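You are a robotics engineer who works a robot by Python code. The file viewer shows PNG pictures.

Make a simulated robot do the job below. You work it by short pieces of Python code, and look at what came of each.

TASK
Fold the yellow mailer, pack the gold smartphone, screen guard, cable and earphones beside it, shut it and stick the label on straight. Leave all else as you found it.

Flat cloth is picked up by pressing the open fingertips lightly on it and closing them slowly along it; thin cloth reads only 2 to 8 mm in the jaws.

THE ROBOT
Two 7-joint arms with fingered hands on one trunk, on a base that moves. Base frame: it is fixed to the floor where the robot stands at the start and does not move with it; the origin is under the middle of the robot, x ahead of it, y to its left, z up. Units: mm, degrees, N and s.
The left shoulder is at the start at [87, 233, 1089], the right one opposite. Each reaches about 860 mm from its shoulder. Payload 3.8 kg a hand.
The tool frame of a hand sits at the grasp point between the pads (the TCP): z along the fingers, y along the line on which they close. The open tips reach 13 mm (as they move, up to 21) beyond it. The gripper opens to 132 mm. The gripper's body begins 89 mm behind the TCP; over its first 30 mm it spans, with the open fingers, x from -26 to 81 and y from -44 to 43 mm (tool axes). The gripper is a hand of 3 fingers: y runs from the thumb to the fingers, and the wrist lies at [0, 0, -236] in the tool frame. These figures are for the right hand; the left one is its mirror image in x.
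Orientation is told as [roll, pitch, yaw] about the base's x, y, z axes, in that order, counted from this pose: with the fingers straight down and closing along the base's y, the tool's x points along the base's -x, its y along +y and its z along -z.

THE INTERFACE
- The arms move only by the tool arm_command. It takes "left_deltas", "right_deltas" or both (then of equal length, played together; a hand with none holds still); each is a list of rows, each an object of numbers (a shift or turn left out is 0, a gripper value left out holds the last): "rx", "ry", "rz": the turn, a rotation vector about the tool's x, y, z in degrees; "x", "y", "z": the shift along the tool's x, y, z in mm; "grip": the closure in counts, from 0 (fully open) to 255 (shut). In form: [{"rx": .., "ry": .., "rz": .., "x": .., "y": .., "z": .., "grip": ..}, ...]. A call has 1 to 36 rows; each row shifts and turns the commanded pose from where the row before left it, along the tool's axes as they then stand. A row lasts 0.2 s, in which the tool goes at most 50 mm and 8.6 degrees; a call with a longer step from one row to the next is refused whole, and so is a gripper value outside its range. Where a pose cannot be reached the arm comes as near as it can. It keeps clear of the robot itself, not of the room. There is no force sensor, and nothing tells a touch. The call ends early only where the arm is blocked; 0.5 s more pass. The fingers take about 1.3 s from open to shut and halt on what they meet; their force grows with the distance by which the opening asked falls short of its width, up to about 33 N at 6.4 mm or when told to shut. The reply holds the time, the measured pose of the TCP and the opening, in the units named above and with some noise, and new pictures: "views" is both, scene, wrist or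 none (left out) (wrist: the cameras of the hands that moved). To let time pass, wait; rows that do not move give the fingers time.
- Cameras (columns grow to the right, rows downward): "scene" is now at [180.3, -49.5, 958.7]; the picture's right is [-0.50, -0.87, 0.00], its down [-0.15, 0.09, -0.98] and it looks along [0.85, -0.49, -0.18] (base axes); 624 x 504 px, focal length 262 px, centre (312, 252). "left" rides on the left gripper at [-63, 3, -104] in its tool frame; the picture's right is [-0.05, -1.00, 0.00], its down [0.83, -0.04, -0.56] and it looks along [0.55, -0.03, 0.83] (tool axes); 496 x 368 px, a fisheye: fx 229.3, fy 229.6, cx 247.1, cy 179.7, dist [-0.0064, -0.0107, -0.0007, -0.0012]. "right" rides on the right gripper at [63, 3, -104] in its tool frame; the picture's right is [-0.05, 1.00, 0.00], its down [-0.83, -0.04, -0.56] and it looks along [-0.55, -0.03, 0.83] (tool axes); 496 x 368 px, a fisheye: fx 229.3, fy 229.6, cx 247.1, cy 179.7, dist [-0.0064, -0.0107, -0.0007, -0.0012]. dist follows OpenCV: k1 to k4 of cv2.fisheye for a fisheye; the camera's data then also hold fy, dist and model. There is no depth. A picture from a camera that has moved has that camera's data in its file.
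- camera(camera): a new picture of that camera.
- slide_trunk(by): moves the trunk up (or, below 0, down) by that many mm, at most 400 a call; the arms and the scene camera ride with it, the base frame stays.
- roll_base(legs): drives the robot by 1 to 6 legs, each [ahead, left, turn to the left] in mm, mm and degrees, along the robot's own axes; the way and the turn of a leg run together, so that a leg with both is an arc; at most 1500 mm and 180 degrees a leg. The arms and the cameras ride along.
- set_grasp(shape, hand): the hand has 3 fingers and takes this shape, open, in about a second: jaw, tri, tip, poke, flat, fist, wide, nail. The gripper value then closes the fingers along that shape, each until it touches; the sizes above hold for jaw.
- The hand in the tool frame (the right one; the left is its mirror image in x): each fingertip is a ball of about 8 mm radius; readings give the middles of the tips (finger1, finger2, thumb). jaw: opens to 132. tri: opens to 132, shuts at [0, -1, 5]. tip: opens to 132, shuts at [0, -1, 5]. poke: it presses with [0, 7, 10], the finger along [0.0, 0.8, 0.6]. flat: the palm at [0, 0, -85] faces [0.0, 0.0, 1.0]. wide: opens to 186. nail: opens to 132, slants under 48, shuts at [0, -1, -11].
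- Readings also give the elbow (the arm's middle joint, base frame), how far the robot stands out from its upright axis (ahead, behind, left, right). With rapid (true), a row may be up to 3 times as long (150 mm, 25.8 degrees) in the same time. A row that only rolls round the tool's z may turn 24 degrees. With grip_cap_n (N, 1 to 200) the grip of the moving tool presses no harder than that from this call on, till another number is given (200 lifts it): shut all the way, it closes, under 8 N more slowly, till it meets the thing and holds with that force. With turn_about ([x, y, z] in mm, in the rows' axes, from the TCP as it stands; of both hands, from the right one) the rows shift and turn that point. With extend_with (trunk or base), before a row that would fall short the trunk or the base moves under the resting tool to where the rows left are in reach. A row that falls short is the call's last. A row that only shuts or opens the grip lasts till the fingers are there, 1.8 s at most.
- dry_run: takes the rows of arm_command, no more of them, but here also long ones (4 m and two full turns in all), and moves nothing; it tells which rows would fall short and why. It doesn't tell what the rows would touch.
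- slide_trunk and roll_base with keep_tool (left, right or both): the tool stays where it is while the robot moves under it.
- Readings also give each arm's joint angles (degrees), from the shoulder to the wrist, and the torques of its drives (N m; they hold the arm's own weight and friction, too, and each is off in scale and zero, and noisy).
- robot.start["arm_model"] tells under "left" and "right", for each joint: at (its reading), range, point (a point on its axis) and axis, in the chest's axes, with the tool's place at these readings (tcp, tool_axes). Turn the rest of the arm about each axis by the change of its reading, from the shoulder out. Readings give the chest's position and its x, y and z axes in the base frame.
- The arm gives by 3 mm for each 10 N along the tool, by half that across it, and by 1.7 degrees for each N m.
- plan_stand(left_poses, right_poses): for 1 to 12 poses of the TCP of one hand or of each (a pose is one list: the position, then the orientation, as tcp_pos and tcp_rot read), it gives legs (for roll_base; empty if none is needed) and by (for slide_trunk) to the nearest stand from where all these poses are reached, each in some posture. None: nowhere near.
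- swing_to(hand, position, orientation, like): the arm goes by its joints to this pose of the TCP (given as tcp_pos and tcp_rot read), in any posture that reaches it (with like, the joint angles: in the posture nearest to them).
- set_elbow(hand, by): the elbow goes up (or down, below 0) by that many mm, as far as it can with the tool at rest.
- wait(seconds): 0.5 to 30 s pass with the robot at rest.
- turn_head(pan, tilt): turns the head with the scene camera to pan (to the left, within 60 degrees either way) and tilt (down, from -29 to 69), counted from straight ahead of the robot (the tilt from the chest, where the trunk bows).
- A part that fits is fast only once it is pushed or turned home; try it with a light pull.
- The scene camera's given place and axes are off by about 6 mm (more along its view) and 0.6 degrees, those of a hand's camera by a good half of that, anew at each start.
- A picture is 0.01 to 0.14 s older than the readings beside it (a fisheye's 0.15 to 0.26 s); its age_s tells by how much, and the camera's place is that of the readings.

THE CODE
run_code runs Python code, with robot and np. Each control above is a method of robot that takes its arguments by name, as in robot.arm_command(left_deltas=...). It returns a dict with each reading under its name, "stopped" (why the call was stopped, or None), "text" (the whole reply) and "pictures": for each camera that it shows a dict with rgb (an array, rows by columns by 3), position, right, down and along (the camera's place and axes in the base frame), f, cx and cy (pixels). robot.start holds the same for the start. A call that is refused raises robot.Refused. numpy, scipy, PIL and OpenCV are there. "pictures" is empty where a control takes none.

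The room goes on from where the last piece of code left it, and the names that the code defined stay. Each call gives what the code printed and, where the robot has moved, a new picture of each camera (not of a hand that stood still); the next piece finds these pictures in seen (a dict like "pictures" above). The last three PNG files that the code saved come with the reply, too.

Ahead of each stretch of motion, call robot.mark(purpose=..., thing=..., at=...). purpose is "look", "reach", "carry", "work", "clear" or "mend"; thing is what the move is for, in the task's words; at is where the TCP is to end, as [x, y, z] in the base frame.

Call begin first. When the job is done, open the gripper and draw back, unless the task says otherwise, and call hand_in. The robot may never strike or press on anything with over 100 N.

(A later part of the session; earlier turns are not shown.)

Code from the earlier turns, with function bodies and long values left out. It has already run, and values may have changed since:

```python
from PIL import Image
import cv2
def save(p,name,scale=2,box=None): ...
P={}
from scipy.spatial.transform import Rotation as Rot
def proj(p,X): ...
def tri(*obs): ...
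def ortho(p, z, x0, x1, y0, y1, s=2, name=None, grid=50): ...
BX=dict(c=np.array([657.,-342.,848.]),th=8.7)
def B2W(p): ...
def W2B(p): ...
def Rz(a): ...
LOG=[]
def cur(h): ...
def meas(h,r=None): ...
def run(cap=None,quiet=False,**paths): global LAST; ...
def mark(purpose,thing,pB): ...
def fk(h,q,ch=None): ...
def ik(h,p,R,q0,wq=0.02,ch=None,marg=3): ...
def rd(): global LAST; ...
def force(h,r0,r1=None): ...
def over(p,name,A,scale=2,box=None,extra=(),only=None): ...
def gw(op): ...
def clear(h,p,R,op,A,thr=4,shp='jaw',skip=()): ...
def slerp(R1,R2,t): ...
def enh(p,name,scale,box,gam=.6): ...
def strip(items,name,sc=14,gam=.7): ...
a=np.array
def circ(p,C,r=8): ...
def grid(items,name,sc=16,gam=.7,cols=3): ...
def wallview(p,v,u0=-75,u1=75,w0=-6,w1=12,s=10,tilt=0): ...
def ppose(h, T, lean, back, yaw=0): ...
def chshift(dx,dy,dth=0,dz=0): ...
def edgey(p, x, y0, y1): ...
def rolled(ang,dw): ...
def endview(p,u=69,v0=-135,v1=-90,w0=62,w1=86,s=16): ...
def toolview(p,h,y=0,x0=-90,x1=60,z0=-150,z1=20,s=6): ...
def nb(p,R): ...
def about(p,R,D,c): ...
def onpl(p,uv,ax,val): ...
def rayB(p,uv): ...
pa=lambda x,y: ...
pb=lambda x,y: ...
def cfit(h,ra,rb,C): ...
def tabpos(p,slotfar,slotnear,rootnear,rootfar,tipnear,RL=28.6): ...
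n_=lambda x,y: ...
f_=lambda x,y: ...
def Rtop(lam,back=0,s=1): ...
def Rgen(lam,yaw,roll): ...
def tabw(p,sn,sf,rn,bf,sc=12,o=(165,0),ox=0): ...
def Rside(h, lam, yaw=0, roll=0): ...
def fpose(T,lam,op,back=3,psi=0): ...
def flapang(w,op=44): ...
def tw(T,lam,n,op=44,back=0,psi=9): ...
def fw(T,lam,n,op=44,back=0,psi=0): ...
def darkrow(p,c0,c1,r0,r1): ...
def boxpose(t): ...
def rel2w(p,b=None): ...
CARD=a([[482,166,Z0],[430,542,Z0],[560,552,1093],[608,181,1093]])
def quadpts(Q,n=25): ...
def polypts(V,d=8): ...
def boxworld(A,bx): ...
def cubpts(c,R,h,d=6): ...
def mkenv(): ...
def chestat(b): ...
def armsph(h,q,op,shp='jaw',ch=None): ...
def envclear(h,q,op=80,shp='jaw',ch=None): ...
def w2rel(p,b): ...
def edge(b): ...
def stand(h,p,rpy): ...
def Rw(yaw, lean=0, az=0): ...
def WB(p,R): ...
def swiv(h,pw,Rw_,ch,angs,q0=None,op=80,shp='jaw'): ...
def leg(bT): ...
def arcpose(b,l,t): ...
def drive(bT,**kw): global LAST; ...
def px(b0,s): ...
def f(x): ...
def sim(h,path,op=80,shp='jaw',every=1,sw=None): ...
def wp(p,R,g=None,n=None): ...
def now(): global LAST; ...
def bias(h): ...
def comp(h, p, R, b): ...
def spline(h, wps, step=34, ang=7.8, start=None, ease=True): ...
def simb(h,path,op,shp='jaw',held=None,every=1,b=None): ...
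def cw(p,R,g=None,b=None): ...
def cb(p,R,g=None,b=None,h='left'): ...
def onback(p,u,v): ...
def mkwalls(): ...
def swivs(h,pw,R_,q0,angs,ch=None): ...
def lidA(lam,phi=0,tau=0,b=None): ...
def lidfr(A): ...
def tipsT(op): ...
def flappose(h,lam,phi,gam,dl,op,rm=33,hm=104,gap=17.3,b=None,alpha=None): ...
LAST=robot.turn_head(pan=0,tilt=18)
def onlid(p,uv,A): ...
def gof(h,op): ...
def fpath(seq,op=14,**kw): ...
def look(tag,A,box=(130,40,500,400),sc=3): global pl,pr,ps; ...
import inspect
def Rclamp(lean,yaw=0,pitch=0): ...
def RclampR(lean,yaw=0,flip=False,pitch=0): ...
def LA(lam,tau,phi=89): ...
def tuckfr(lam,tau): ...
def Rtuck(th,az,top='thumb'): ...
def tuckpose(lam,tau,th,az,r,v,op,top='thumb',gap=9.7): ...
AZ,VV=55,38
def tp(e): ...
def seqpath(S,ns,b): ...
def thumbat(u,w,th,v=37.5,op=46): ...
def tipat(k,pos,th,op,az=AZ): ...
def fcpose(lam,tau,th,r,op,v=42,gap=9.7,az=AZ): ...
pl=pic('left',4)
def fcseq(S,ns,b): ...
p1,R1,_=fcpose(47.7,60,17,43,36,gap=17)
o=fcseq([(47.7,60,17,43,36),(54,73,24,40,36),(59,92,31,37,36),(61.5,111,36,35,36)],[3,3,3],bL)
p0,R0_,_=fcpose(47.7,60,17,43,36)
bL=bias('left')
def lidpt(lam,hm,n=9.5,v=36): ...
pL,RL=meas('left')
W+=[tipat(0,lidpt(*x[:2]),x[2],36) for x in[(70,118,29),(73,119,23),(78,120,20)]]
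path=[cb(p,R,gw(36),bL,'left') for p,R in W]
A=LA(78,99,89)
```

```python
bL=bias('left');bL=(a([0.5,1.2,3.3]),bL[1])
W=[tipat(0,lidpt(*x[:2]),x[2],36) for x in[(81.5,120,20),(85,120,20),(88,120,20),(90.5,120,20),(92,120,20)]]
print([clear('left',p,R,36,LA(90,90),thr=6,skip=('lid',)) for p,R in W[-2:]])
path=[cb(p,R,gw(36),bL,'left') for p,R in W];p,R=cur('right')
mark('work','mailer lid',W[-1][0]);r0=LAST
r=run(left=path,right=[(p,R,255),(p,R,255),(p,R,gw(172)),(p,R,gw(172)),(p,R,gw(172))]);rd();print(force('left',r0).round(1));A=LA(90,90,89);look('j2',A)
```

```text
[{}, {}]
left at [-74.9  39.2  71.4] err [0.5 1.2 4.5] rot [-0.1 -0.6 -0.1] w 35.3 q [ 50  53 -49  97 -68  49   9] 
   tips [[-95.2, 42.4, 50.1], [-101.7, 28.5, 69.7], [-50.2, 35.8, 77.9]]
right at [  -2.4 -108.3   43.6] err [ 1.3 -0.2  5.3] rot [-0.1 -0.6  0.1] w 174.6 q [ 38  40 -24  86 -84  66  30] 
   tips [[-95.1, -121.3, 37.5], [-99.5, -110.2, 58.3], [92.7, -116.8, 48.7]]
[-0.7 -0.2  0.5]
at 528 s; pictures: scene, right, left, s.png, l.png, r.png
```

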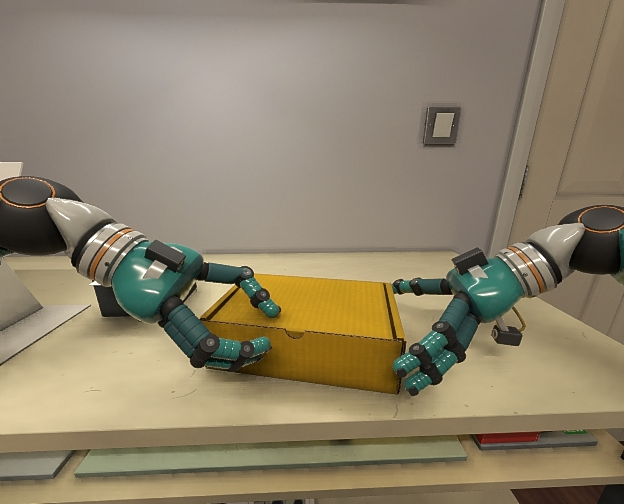

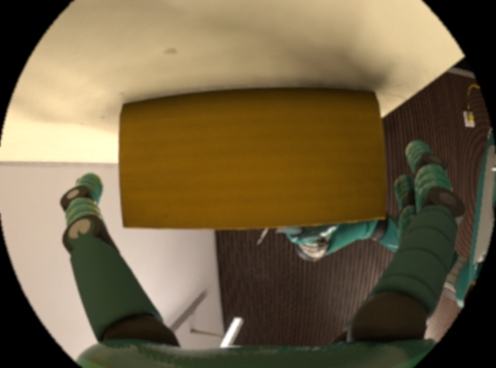

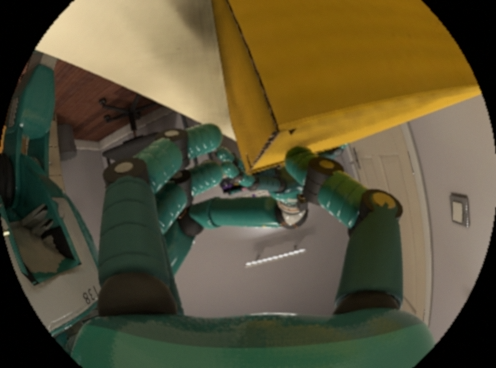

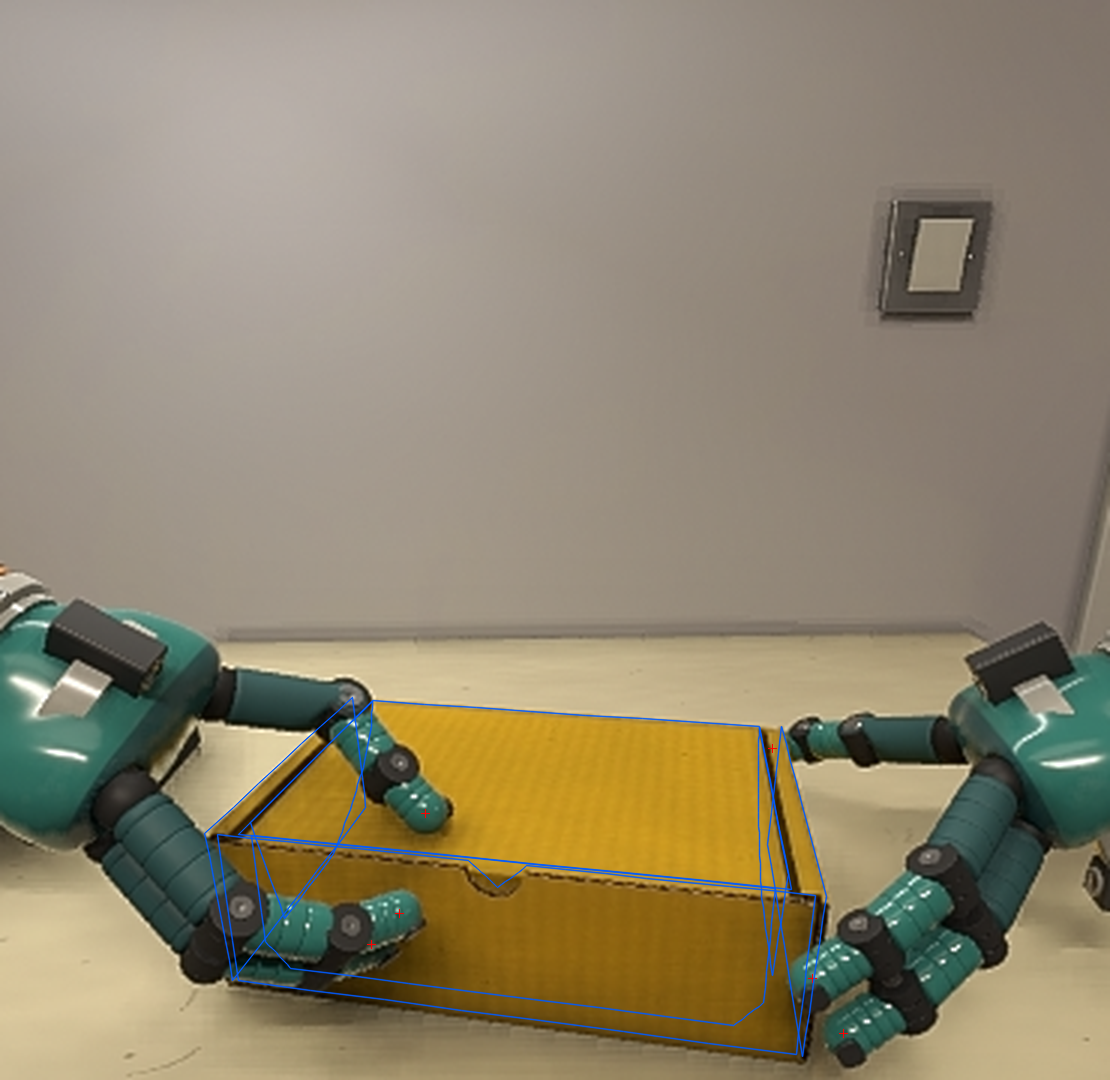

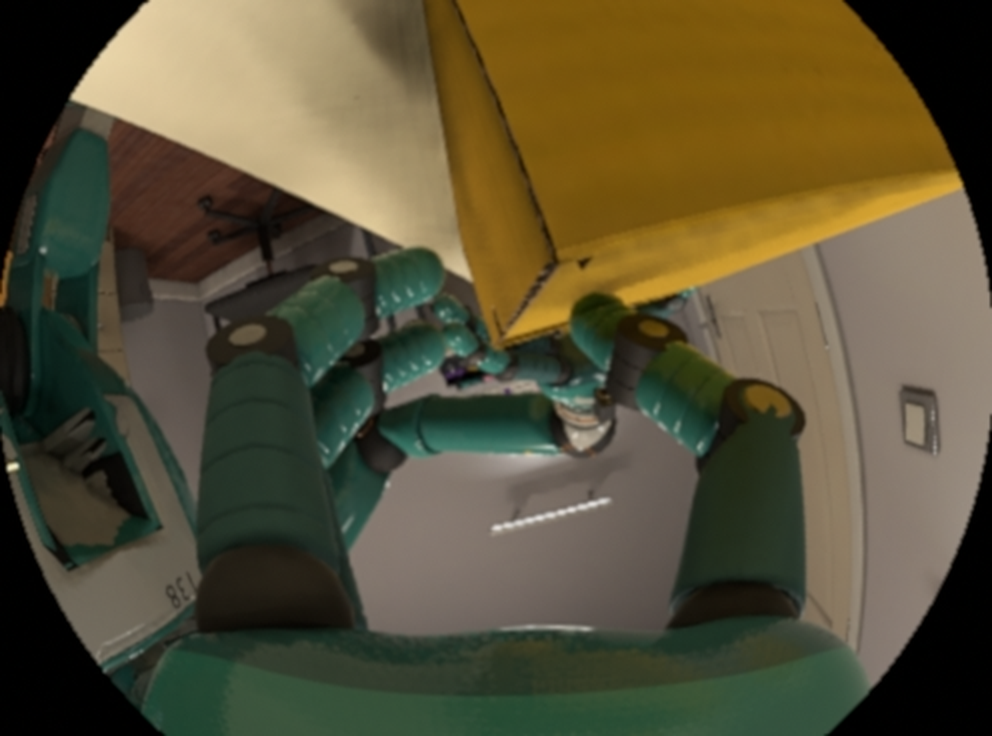

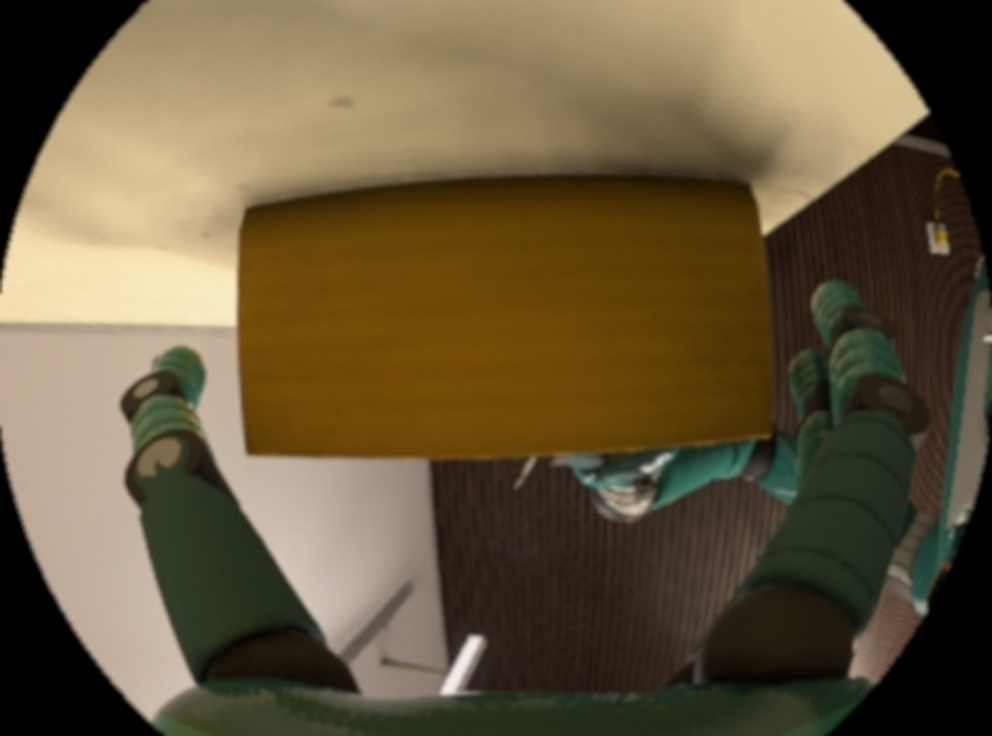

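```python
print(list(P.keys()))
save(P['i8s'],'a.png',8,(80,240,210,330));save(P['lab_l'],'b.png',2);save(P['lab_s'],'c.png',2)
for k in('lab_s','lab_l','e3l','e1l','h2l'): print(k,np.round(P[k]['position']),np.round(P[k]['along'],2))
```

```text
['s0', 'r0', 'l0', 's1', 's2', 'r2', 'l2', 's3', 'r3', 'l3', 's4', 'l4', 'r4', 's5', 'l5', 'r5', 'l6', 's6', 'r6', 's7', 'r8', 'l8', 's9', 'l9', 'r9', 's10', 'l10', 'r10', 'sceneN', 'leftN', 'rightN', 'e1', 'e1l', 'e2', 'e2l', 'e3', 'e3l', 'g1', 'h1', 'h1r', 'h2', 'h3', 'i1', 'i1r', 'i2', 'i2r', 'i2l', 'i3', 'i4', 'i5', 'i6', 'i7', 'j1', 'j2', 'j2l', 'j3', 'j3l', 'j4', 'j4l', 'j5', 'j5l', 'j6', 'j6l', 'j7', 'j7l', 'j7r', 'j8', 'j8r', 'k1', 'k1r', 'k2', 'k2r', 'k3', 'k3r', 'k3l', 'k4', 'k4r', 'k5', 'k5r', 'k5l', 'l1', 'l1l', 'l2l', 'l3l', 'l4l', 'l4r', 'm1', 'm2', 'm2r', 'm3', 'm4', 'm4r', 'm4l', 'm5', 'm5r', 'm5l', 'm6', 'm6r', 'n1', 'n1r', 'n1l', 'n2', 'n2r', 'n2l', 'a0s', 'a0l', 'a0r', 'a1l', 'a1r', 'a2l', 'a2r', 'a2s', 'a3l', 'a3r', 'a3s', 'a4l', 'a4r', 'a4s', 'a5l', 'a5r', 'a5s', 'a6s', 'a6l', 'a7s', 'a7r', 'a8l', 'a8r', 'a9l', 'a9r', 'b0l', 'b0r', 'b0s', 'b1l', 'b1r', 'b1s', 'b2l', 'b3l', 'b3s', 'b3r', 'b4l', 'b5l', 'b6l', 'b6s', 'b7l', 'b7s', 'b7r', 'b8s', 'b9s', 'b9r', 'c0l', 'c0r', 'c1l', 'c1r', 'c2l', 'c2r', 'c3l', 'c3r', 'c4l', 'c4r', 'c5s', 'c6s', 'c6r', 'c7s', 'c7r', 'c7l', 'c8s', 'c9s', 'c9r', 'c9l', 'd0s', 'd0r', 'e0s', 'e0r', 'e1s', 'e2s', 'e4l', 'e5l', 'e5s', 'e6l', 'e7l', 'e8l', 'e9l', 'f0l', 'f1l', 'f2l', 'f3l', 'f4l', 'f5l', 'f6l', 'f7l', 'f8l', 'f8s', 'f9l', 'g0l', 'g1l', 'g2l', 'g3l', 'g4l', 'g5l', 'g6l', 'g7l', 'g8l', 'lab_s', 'lab_l', 'h0s', 'h0l', 'h1s', 'h1l', 'h2s', 'h2l', 'h2r', 'h3s', 'h3l', 'h3r', 'h4s', 'h4l', 'h4r', 'g5s', 'g5r', 'h5s', 'h5l', 'h5r', 'i1s', 'i1l', 'i2s', 'i3s', 'i3l', 'i3r', 'i4s',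 'i4l', 'i4r', 'i5s', 'i5l', 'i5r', 'i6s', 'i6l', 'i6r', 'i7s', 'i7l', 'i7r', 'i8s', 'i8l', 'i8r', 'i9s', 'i9l', 'i9r', 'j1s', 'j1l', 'j1r', 'j2s', 'j2r']
lab_s [ 273.   27. 1083.] [ 0.9 -0.2 -0.4]
lab_l [ 601. -116. 1223.] [-0.5 -0.2 -0.9]
e3l [ 855.  123. 1137.] [-0.5 -0.1 -0.8]
e1l [ 480.  -97. 1247.] [ 0.8  0.  -0.7]
h2l [ 515.  -27. 1033.] [ 0.4 -0.7 -0.6]
at 528 s; pictures: a.png, b.png, c.png
```

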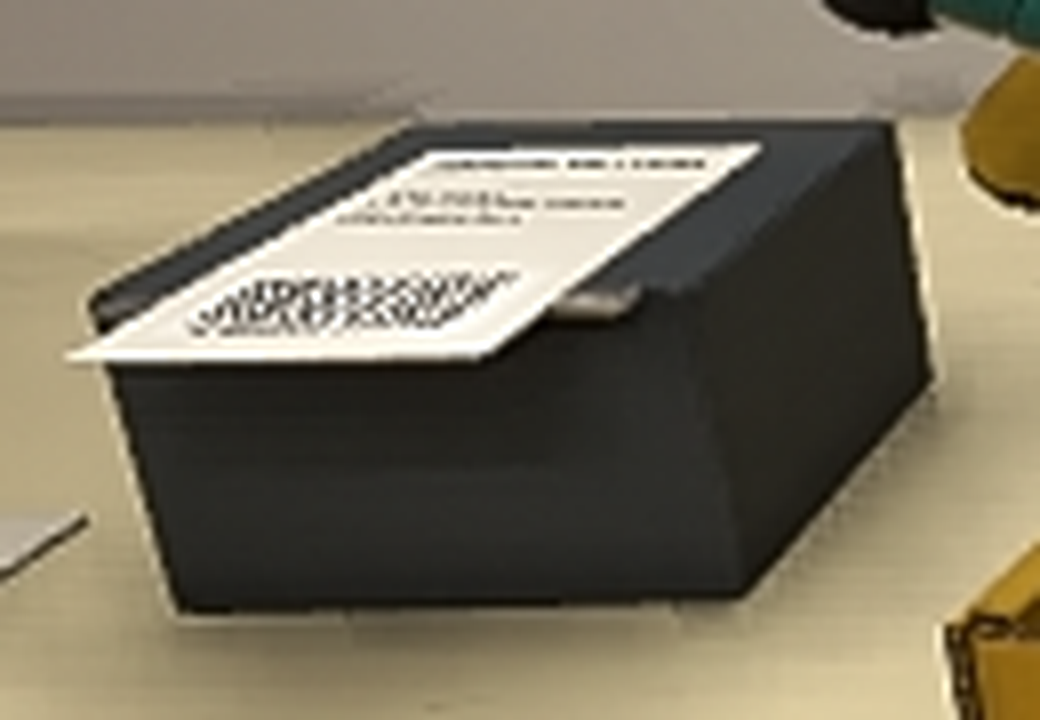

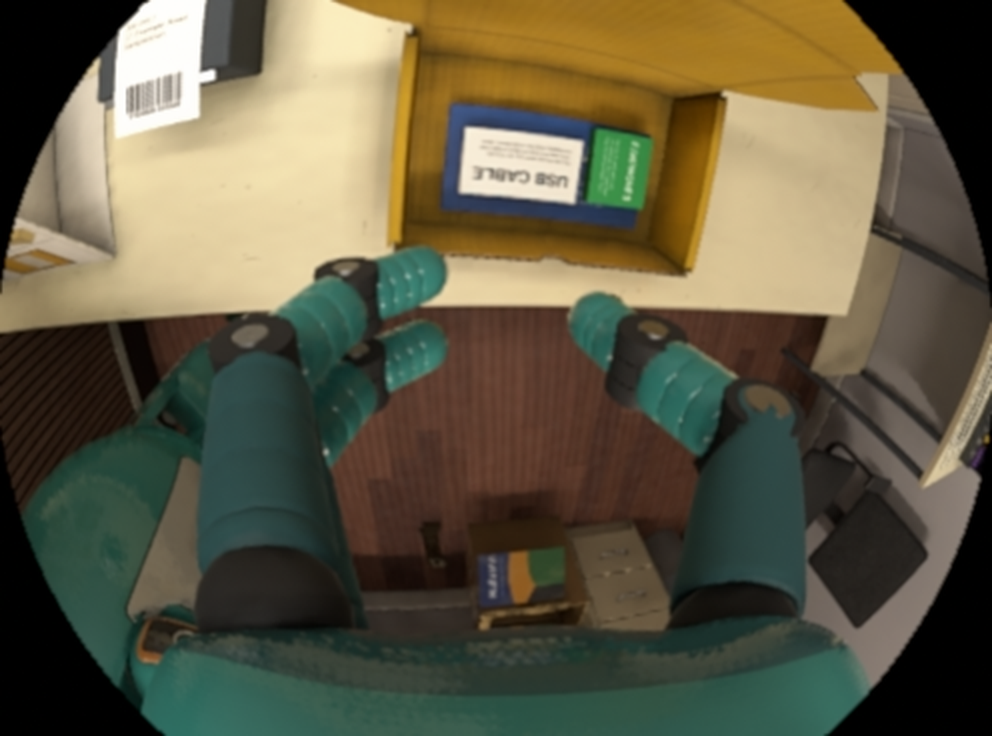

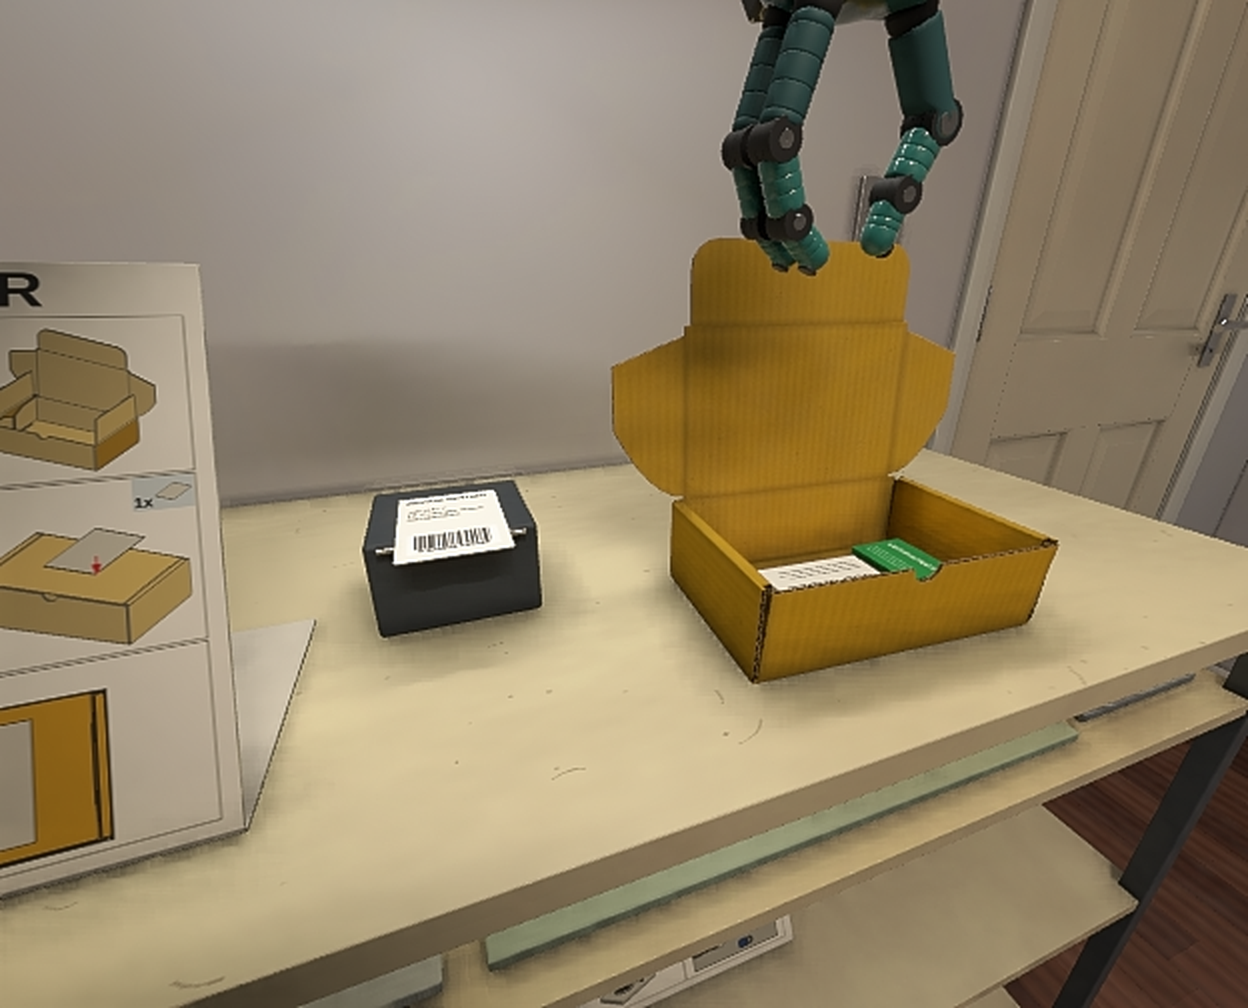

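```python
print(CARD);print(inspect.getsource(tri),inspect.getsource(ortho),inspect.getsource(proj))
Cc=np.array(CARD,float);res=[]
for k,p in P.items():
    try: uv=proj(p,Cc)
    except Exception: continue
    h_,w_=p['rgb'].shape[:2]
    if np.all(np.isfinite(uv)) and (uv>5).all() and (uv[:,0]<w_-5).all() and (uv[:,1]<h_-5).all() and ((Cc-p['position'])@a(p['along'])>0).all():
        res.append((cv2.contourArea(cv2.convexHull(uv.astype('float32'))),k))
print(sorted(res)[::-1][:12])
```

```text
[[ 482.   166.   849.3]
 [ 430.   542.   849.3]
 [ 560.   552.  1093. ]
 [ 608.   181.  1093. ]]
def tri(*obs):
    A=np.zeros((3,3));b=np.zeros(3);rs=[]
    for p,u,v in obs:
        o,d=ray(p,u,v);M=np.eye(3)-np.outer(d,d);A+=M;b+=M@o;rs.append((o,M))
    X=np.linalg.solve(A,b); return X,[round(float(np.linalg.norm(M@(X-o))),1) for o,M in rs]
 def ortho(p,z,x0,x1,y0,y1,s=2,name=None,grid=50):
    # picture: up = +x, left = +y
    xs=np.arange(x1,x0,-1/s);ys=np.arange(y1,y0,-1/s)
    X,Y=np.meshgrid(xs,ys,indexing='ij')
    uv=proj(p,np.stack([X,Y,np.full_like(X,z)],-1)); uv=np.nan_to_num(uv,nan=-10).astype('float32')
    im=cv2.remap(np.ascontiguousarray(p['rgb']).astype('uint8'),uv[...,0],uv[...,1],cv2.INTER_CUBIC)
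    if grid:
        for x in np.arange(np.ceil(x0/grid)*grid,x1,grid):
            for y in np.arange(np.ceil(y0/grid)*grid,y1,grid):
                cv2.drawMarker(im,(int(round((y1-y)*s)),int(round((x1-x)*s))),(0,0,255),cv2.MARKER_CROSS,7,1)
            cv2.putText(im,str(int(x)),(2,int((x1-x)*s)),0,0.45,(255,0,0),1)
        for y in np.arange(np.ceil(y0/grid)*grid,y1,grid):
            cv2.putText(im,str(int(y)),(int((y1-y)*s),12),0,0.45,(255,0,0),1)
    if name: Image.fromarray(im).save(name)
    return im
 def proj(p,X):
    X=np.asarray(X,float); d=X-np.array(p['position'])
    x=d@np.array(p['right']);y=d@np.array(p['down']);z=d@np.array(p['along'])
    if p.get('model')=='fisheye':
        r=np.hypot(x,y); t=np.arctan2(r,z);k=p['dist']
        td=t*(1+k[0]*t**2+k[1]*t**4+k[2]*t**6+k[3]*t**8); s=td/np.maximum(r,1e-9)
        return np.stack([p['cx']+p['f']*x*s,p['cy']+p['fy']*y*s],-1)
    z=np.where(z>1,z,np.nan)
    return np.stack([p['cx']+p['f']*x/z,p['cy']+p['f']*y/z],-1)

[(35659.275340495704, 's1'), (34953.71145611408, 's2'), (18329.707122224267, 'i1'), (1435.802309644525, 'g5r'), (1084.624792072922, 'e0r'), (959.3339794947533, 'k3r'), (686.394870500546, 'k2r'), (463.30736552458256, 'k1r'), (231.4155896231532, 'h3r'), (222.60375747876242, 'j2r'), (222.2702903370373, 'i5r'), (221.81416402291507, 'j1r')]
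at 528 s; pictures: none, as the robot has not moved
```

```python
def unwarp(p,name,s=2.6):
    O=Cc[2];ex=(Cc[3]-Cc[2]);ey=(Cc[1]-Cc[2]);W_,H_=np.linalg.norm(ex),np.linalg.norm(ey)
    xs=np.arange(-10,W_+10,1/s)/W_;ys=np.arange(-10,H_+10,1/s)/H_;X,Y=np.meshgrid(xs,ys)
    uv=np.nan_to_num(proj(p,O+X[...,None]*ex+Y[...,None]*ey),nan=-10).astype('float32')
    Image.fromarray(cv2.remap(np.ascontiguousarray(p['rgb']).astype('uint8'),uv[...,0],uv[...,1],cv2.INTER_CUBIC)).save(name)
unwarp(P['s1'],'a.png');unwarp(P['lab_s'],'b.png')
```

```text
at 528 s; pictures: a.png, b.png
```

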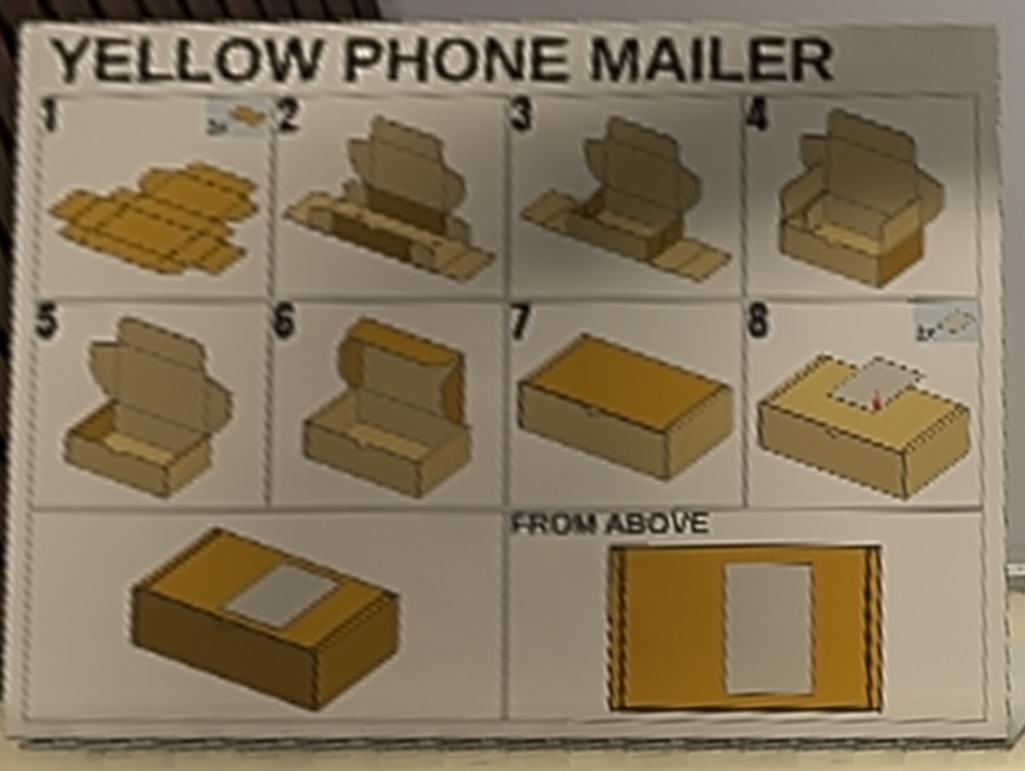

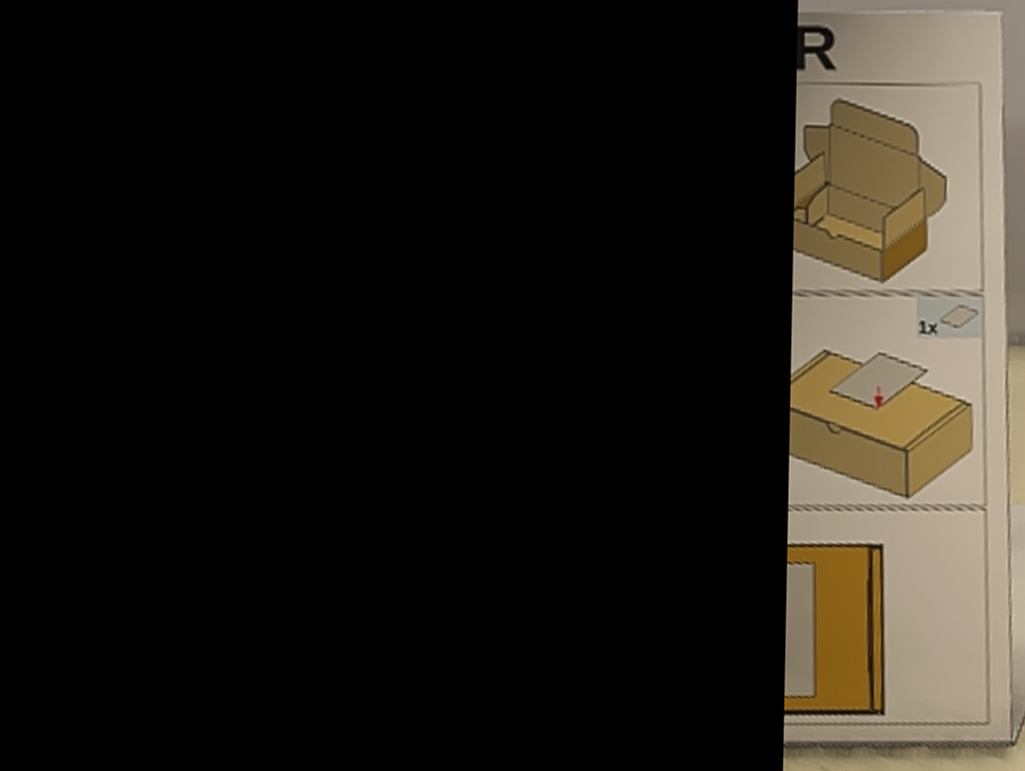

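```python
ims=[ortho(P[k],925,590,760,10,150,s=3,grid=20) for k in('lab_s','lab_l','e3l','e1l','i8s','h5s')]
Image.fromarray(np.vstack([np.hstack(ims[:3]),np.hstack(ims[3:])])).save('a.png')
save(P['lab_s'],'b.png',10,(175,230,285,330));save(P['e3l'],'c.png',2)
```

```text
at 528 s; pictures: a.png, b.png, c.png
```

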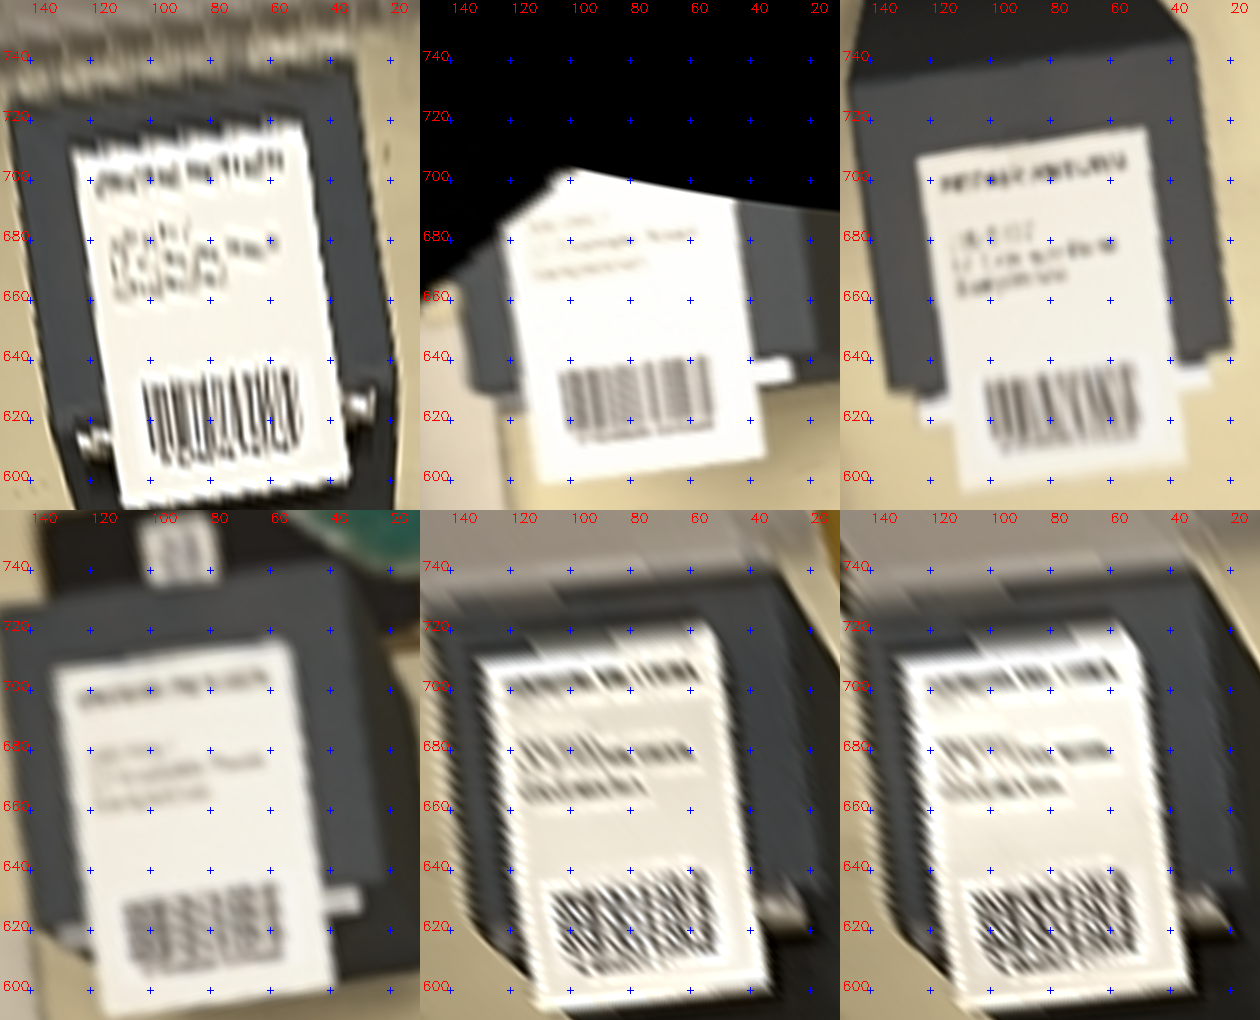

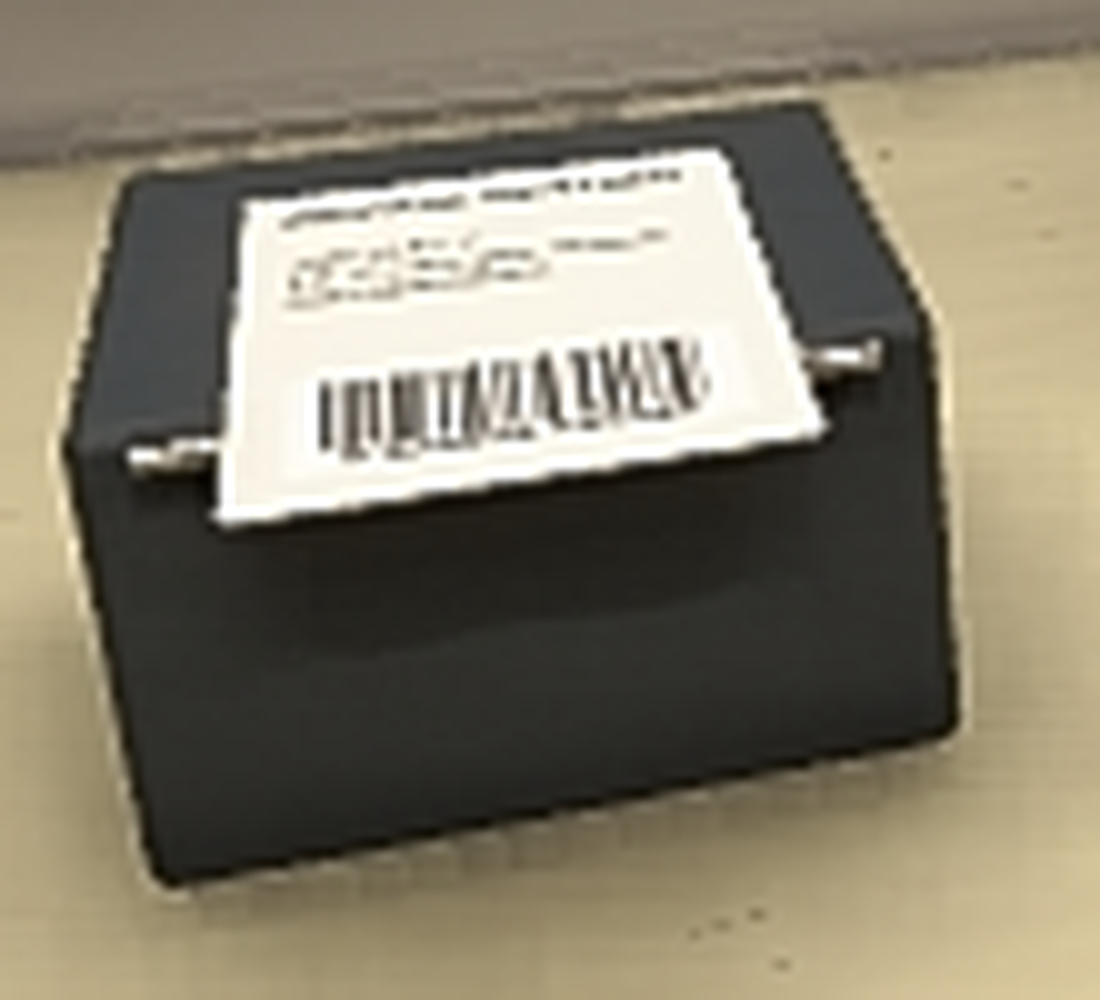

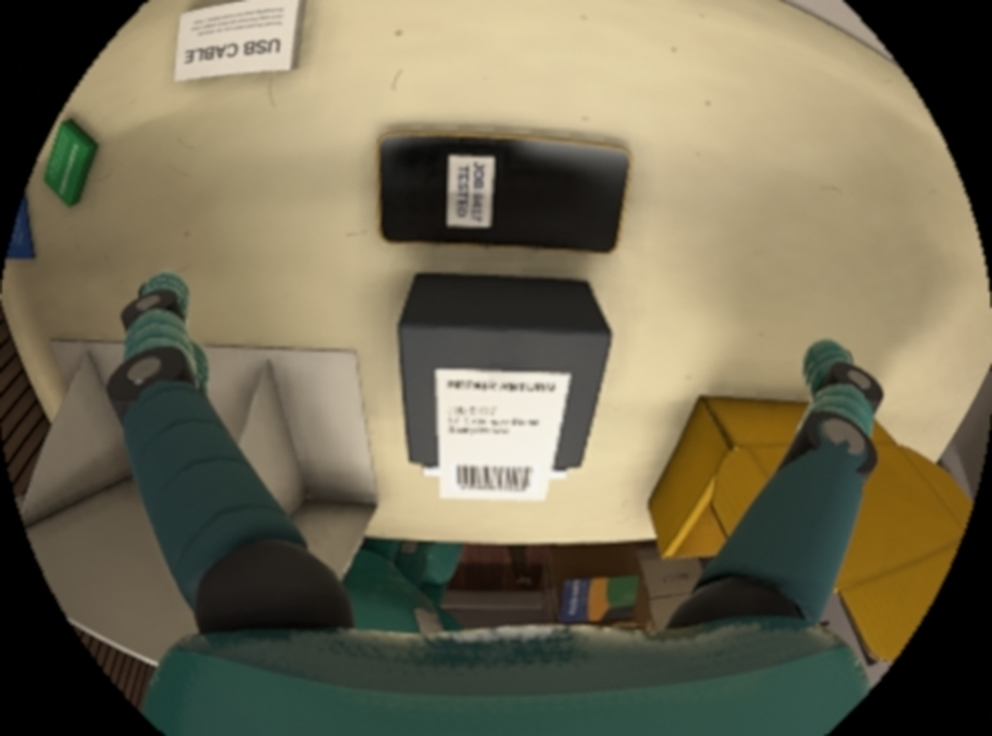

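```python
seen_b=[]
for r_ in LOG:
    b_=tuple(np.round(r_['robot x, y, heading']).astype(int))
    if not seen_b or np.abs(a(b_)-a(seen_b[-1])).max()>8: seen_b.append(b_)
print([tuple(int(x) for x in b) for b in seen_b]);print(BX,W2B(P['j2s']['position']),LAST['stands out'])
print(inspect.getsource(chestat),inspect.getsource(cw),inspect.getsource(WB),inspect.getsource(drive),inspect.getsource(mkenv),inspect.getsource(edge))
def Rlab(head,pitch,top='thumb'):  # world
    z=Rz(head)@a([np.cos(np.radians(pitch)),0,-np.sin(np.radians(pitch))]);up=Rz(head)@a([np.sin(np.radians(pitch)),0,np.cos(np.radians(pitch))])
    y=-up if top=='thumb' else up;return np.stack([np.cross(y,z),y,z],1)
pL,RL=meas('left');q0=a(LAST['left_joint angles'])
for top in('thumb','fingers'):
  for hd,pt in((7.3,10),(7.3,25),(-5,15)):
    R=Rlab(hd,pt,top);pw=a([613.5,74.3,924])-4.5*R[:,2];p,Rb=WB(pw,R);q=q0
    for k in np.linspace(0,1,16)[1:]: q,e=ik('left',pL*(1-k)+p*k+a([-60,0,60])*np.sin(np.pi*k),slerp(RL,Rb,k),q)
    print(top,hd,pt,round(np.degrees(Rot.from_matrix(RL.T@Rb).magnitude())),q.round().astype(int),round(e,1),'el',B2W(fk('left',q)[2][3]).round(),envclear('left',q,24))
```

```text
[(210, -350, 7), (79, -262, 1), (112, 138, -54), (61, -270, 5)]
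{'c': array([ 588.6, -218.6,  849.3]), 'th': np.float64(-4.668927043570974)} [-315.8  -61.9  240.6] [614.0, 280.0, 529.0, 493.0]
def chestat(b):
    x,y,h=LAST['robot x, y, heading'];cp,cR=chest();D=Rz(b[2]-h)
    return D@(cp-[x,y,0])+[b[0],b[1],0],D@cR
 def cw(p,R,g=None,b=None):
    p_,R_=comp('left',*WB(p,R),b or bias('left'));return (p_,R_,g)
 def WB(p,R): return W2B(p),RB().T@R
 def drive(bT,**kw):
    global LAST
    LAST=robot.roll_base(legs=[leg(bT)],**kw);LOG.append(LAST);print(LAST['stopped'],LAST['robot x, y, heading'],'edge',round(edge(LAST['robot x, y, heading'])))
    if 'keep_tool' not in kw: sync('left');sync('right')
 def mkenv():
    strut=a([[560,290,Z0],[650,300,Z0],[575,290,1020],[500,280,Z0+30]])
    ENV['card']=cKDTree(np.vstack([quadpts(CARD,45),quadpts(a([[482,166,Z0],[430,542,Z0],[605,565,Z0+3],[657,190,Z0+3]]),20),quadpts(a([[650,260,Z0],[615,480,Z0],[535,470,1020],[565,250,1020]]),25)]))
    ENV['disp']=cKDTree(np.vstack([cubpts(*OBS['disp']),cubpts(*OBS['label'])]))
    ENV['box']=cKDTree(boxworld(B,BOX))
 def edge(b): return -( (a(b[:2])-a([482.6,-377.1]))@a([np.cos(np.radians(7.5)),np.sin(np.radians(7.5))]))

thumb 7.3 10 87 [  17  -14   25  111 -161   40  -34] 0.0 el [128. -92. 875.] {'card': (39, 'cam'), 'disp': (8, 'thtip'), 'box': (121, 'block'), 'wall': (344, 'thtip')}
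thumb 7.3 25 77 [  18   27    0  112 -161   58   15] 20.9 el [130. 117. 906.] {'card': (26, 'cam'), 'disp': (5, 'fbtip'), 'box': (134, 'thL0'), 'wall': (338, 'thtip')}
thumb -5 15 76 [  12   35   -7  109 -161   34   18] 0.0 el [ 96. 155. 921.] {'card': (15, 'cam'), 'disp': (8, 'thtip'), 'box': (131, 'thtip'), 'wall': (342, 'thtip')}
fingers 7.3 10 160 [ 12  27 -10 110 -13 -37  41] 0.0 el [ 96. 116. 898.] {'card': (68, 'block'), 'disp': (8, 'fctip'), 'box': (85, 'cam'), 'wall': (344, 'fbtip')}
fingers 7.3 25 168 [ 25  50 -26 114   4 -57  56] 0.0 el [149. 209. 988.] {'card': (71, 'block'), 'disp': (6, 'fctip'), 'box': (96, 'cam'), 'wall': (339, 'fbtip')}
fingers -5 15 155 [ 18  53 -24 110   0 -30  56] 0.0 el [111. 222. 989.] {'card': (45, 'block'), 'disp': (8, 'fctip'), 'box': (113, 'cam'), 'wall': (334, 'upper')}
at 528 s; pictures: none, as the robot has not moved
```

```python
bL=(a([0.5,1.2,3.5]),bL[1]);pL,RL=meas('left')
W=[(pL+a([-1,0,14]),RL,gw(36)),(pL+a([-12,22,48]),Rtuck(28,48),gw(30)),(a([-112,105,140.]),Rtuck(40,38),gw(30))]
path=spline('left',[cb(*w,bL,'left') for w in W],step=22)
print([clear('left',p+bL[0],bL[1]@R,36,LA(90,90),thr=5) for p,R,g in path]);simb('left',path,30,every=3,b=bL)
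mark('clear','mailer lid',W[-1][0]);r=run(left=path);rd();A=LA(90,90,89);look('j3',A)
```

```text
[{}, {}, {}, {}, {}, {}]
0 [ 516 -175  931] [ 51  54 -48  98 -68  50  10] 0.0 el [ 248  202 1066] {'card': (127, 'wrist'), 'disp': (96, 'cam'), 'box': (14, 'fctip'), 'wall': (371, 'upper')} 
3 [ 500 -136  979] [ 51  68 -47 117 -84  41  25] 0.0 el [ 210  248 1121] {'card': (174, 'cam'), 'disp': (129, 'cam'), 'box': (39, 'fctip'), 'wall': (321, 'upper')} 
5 [ 485 -105  989] [ 47  77 -45 126 -96  36  32] 0.0 el [ 175  269 1144] {'card': (164, 'cam'), 'disp': (156, 'cam'), 'box': (55, 'fctip'), 'wall': (296, 'upper')} 
left at [-112.5  104.6  139.2] err [0.  0.8 2.7] rot [ 0.  -0.5 -0.1] w 29.3 q [ 48  77 -47 126 -96  35  32] 
   tips [[-122.4, 111.4, 115.9], [-132.0, 92.1, 127.6], [-92.9, 102.1, 151.7]]
at 531 s; pictures: scene, left, s.png, l.png, r.png
```

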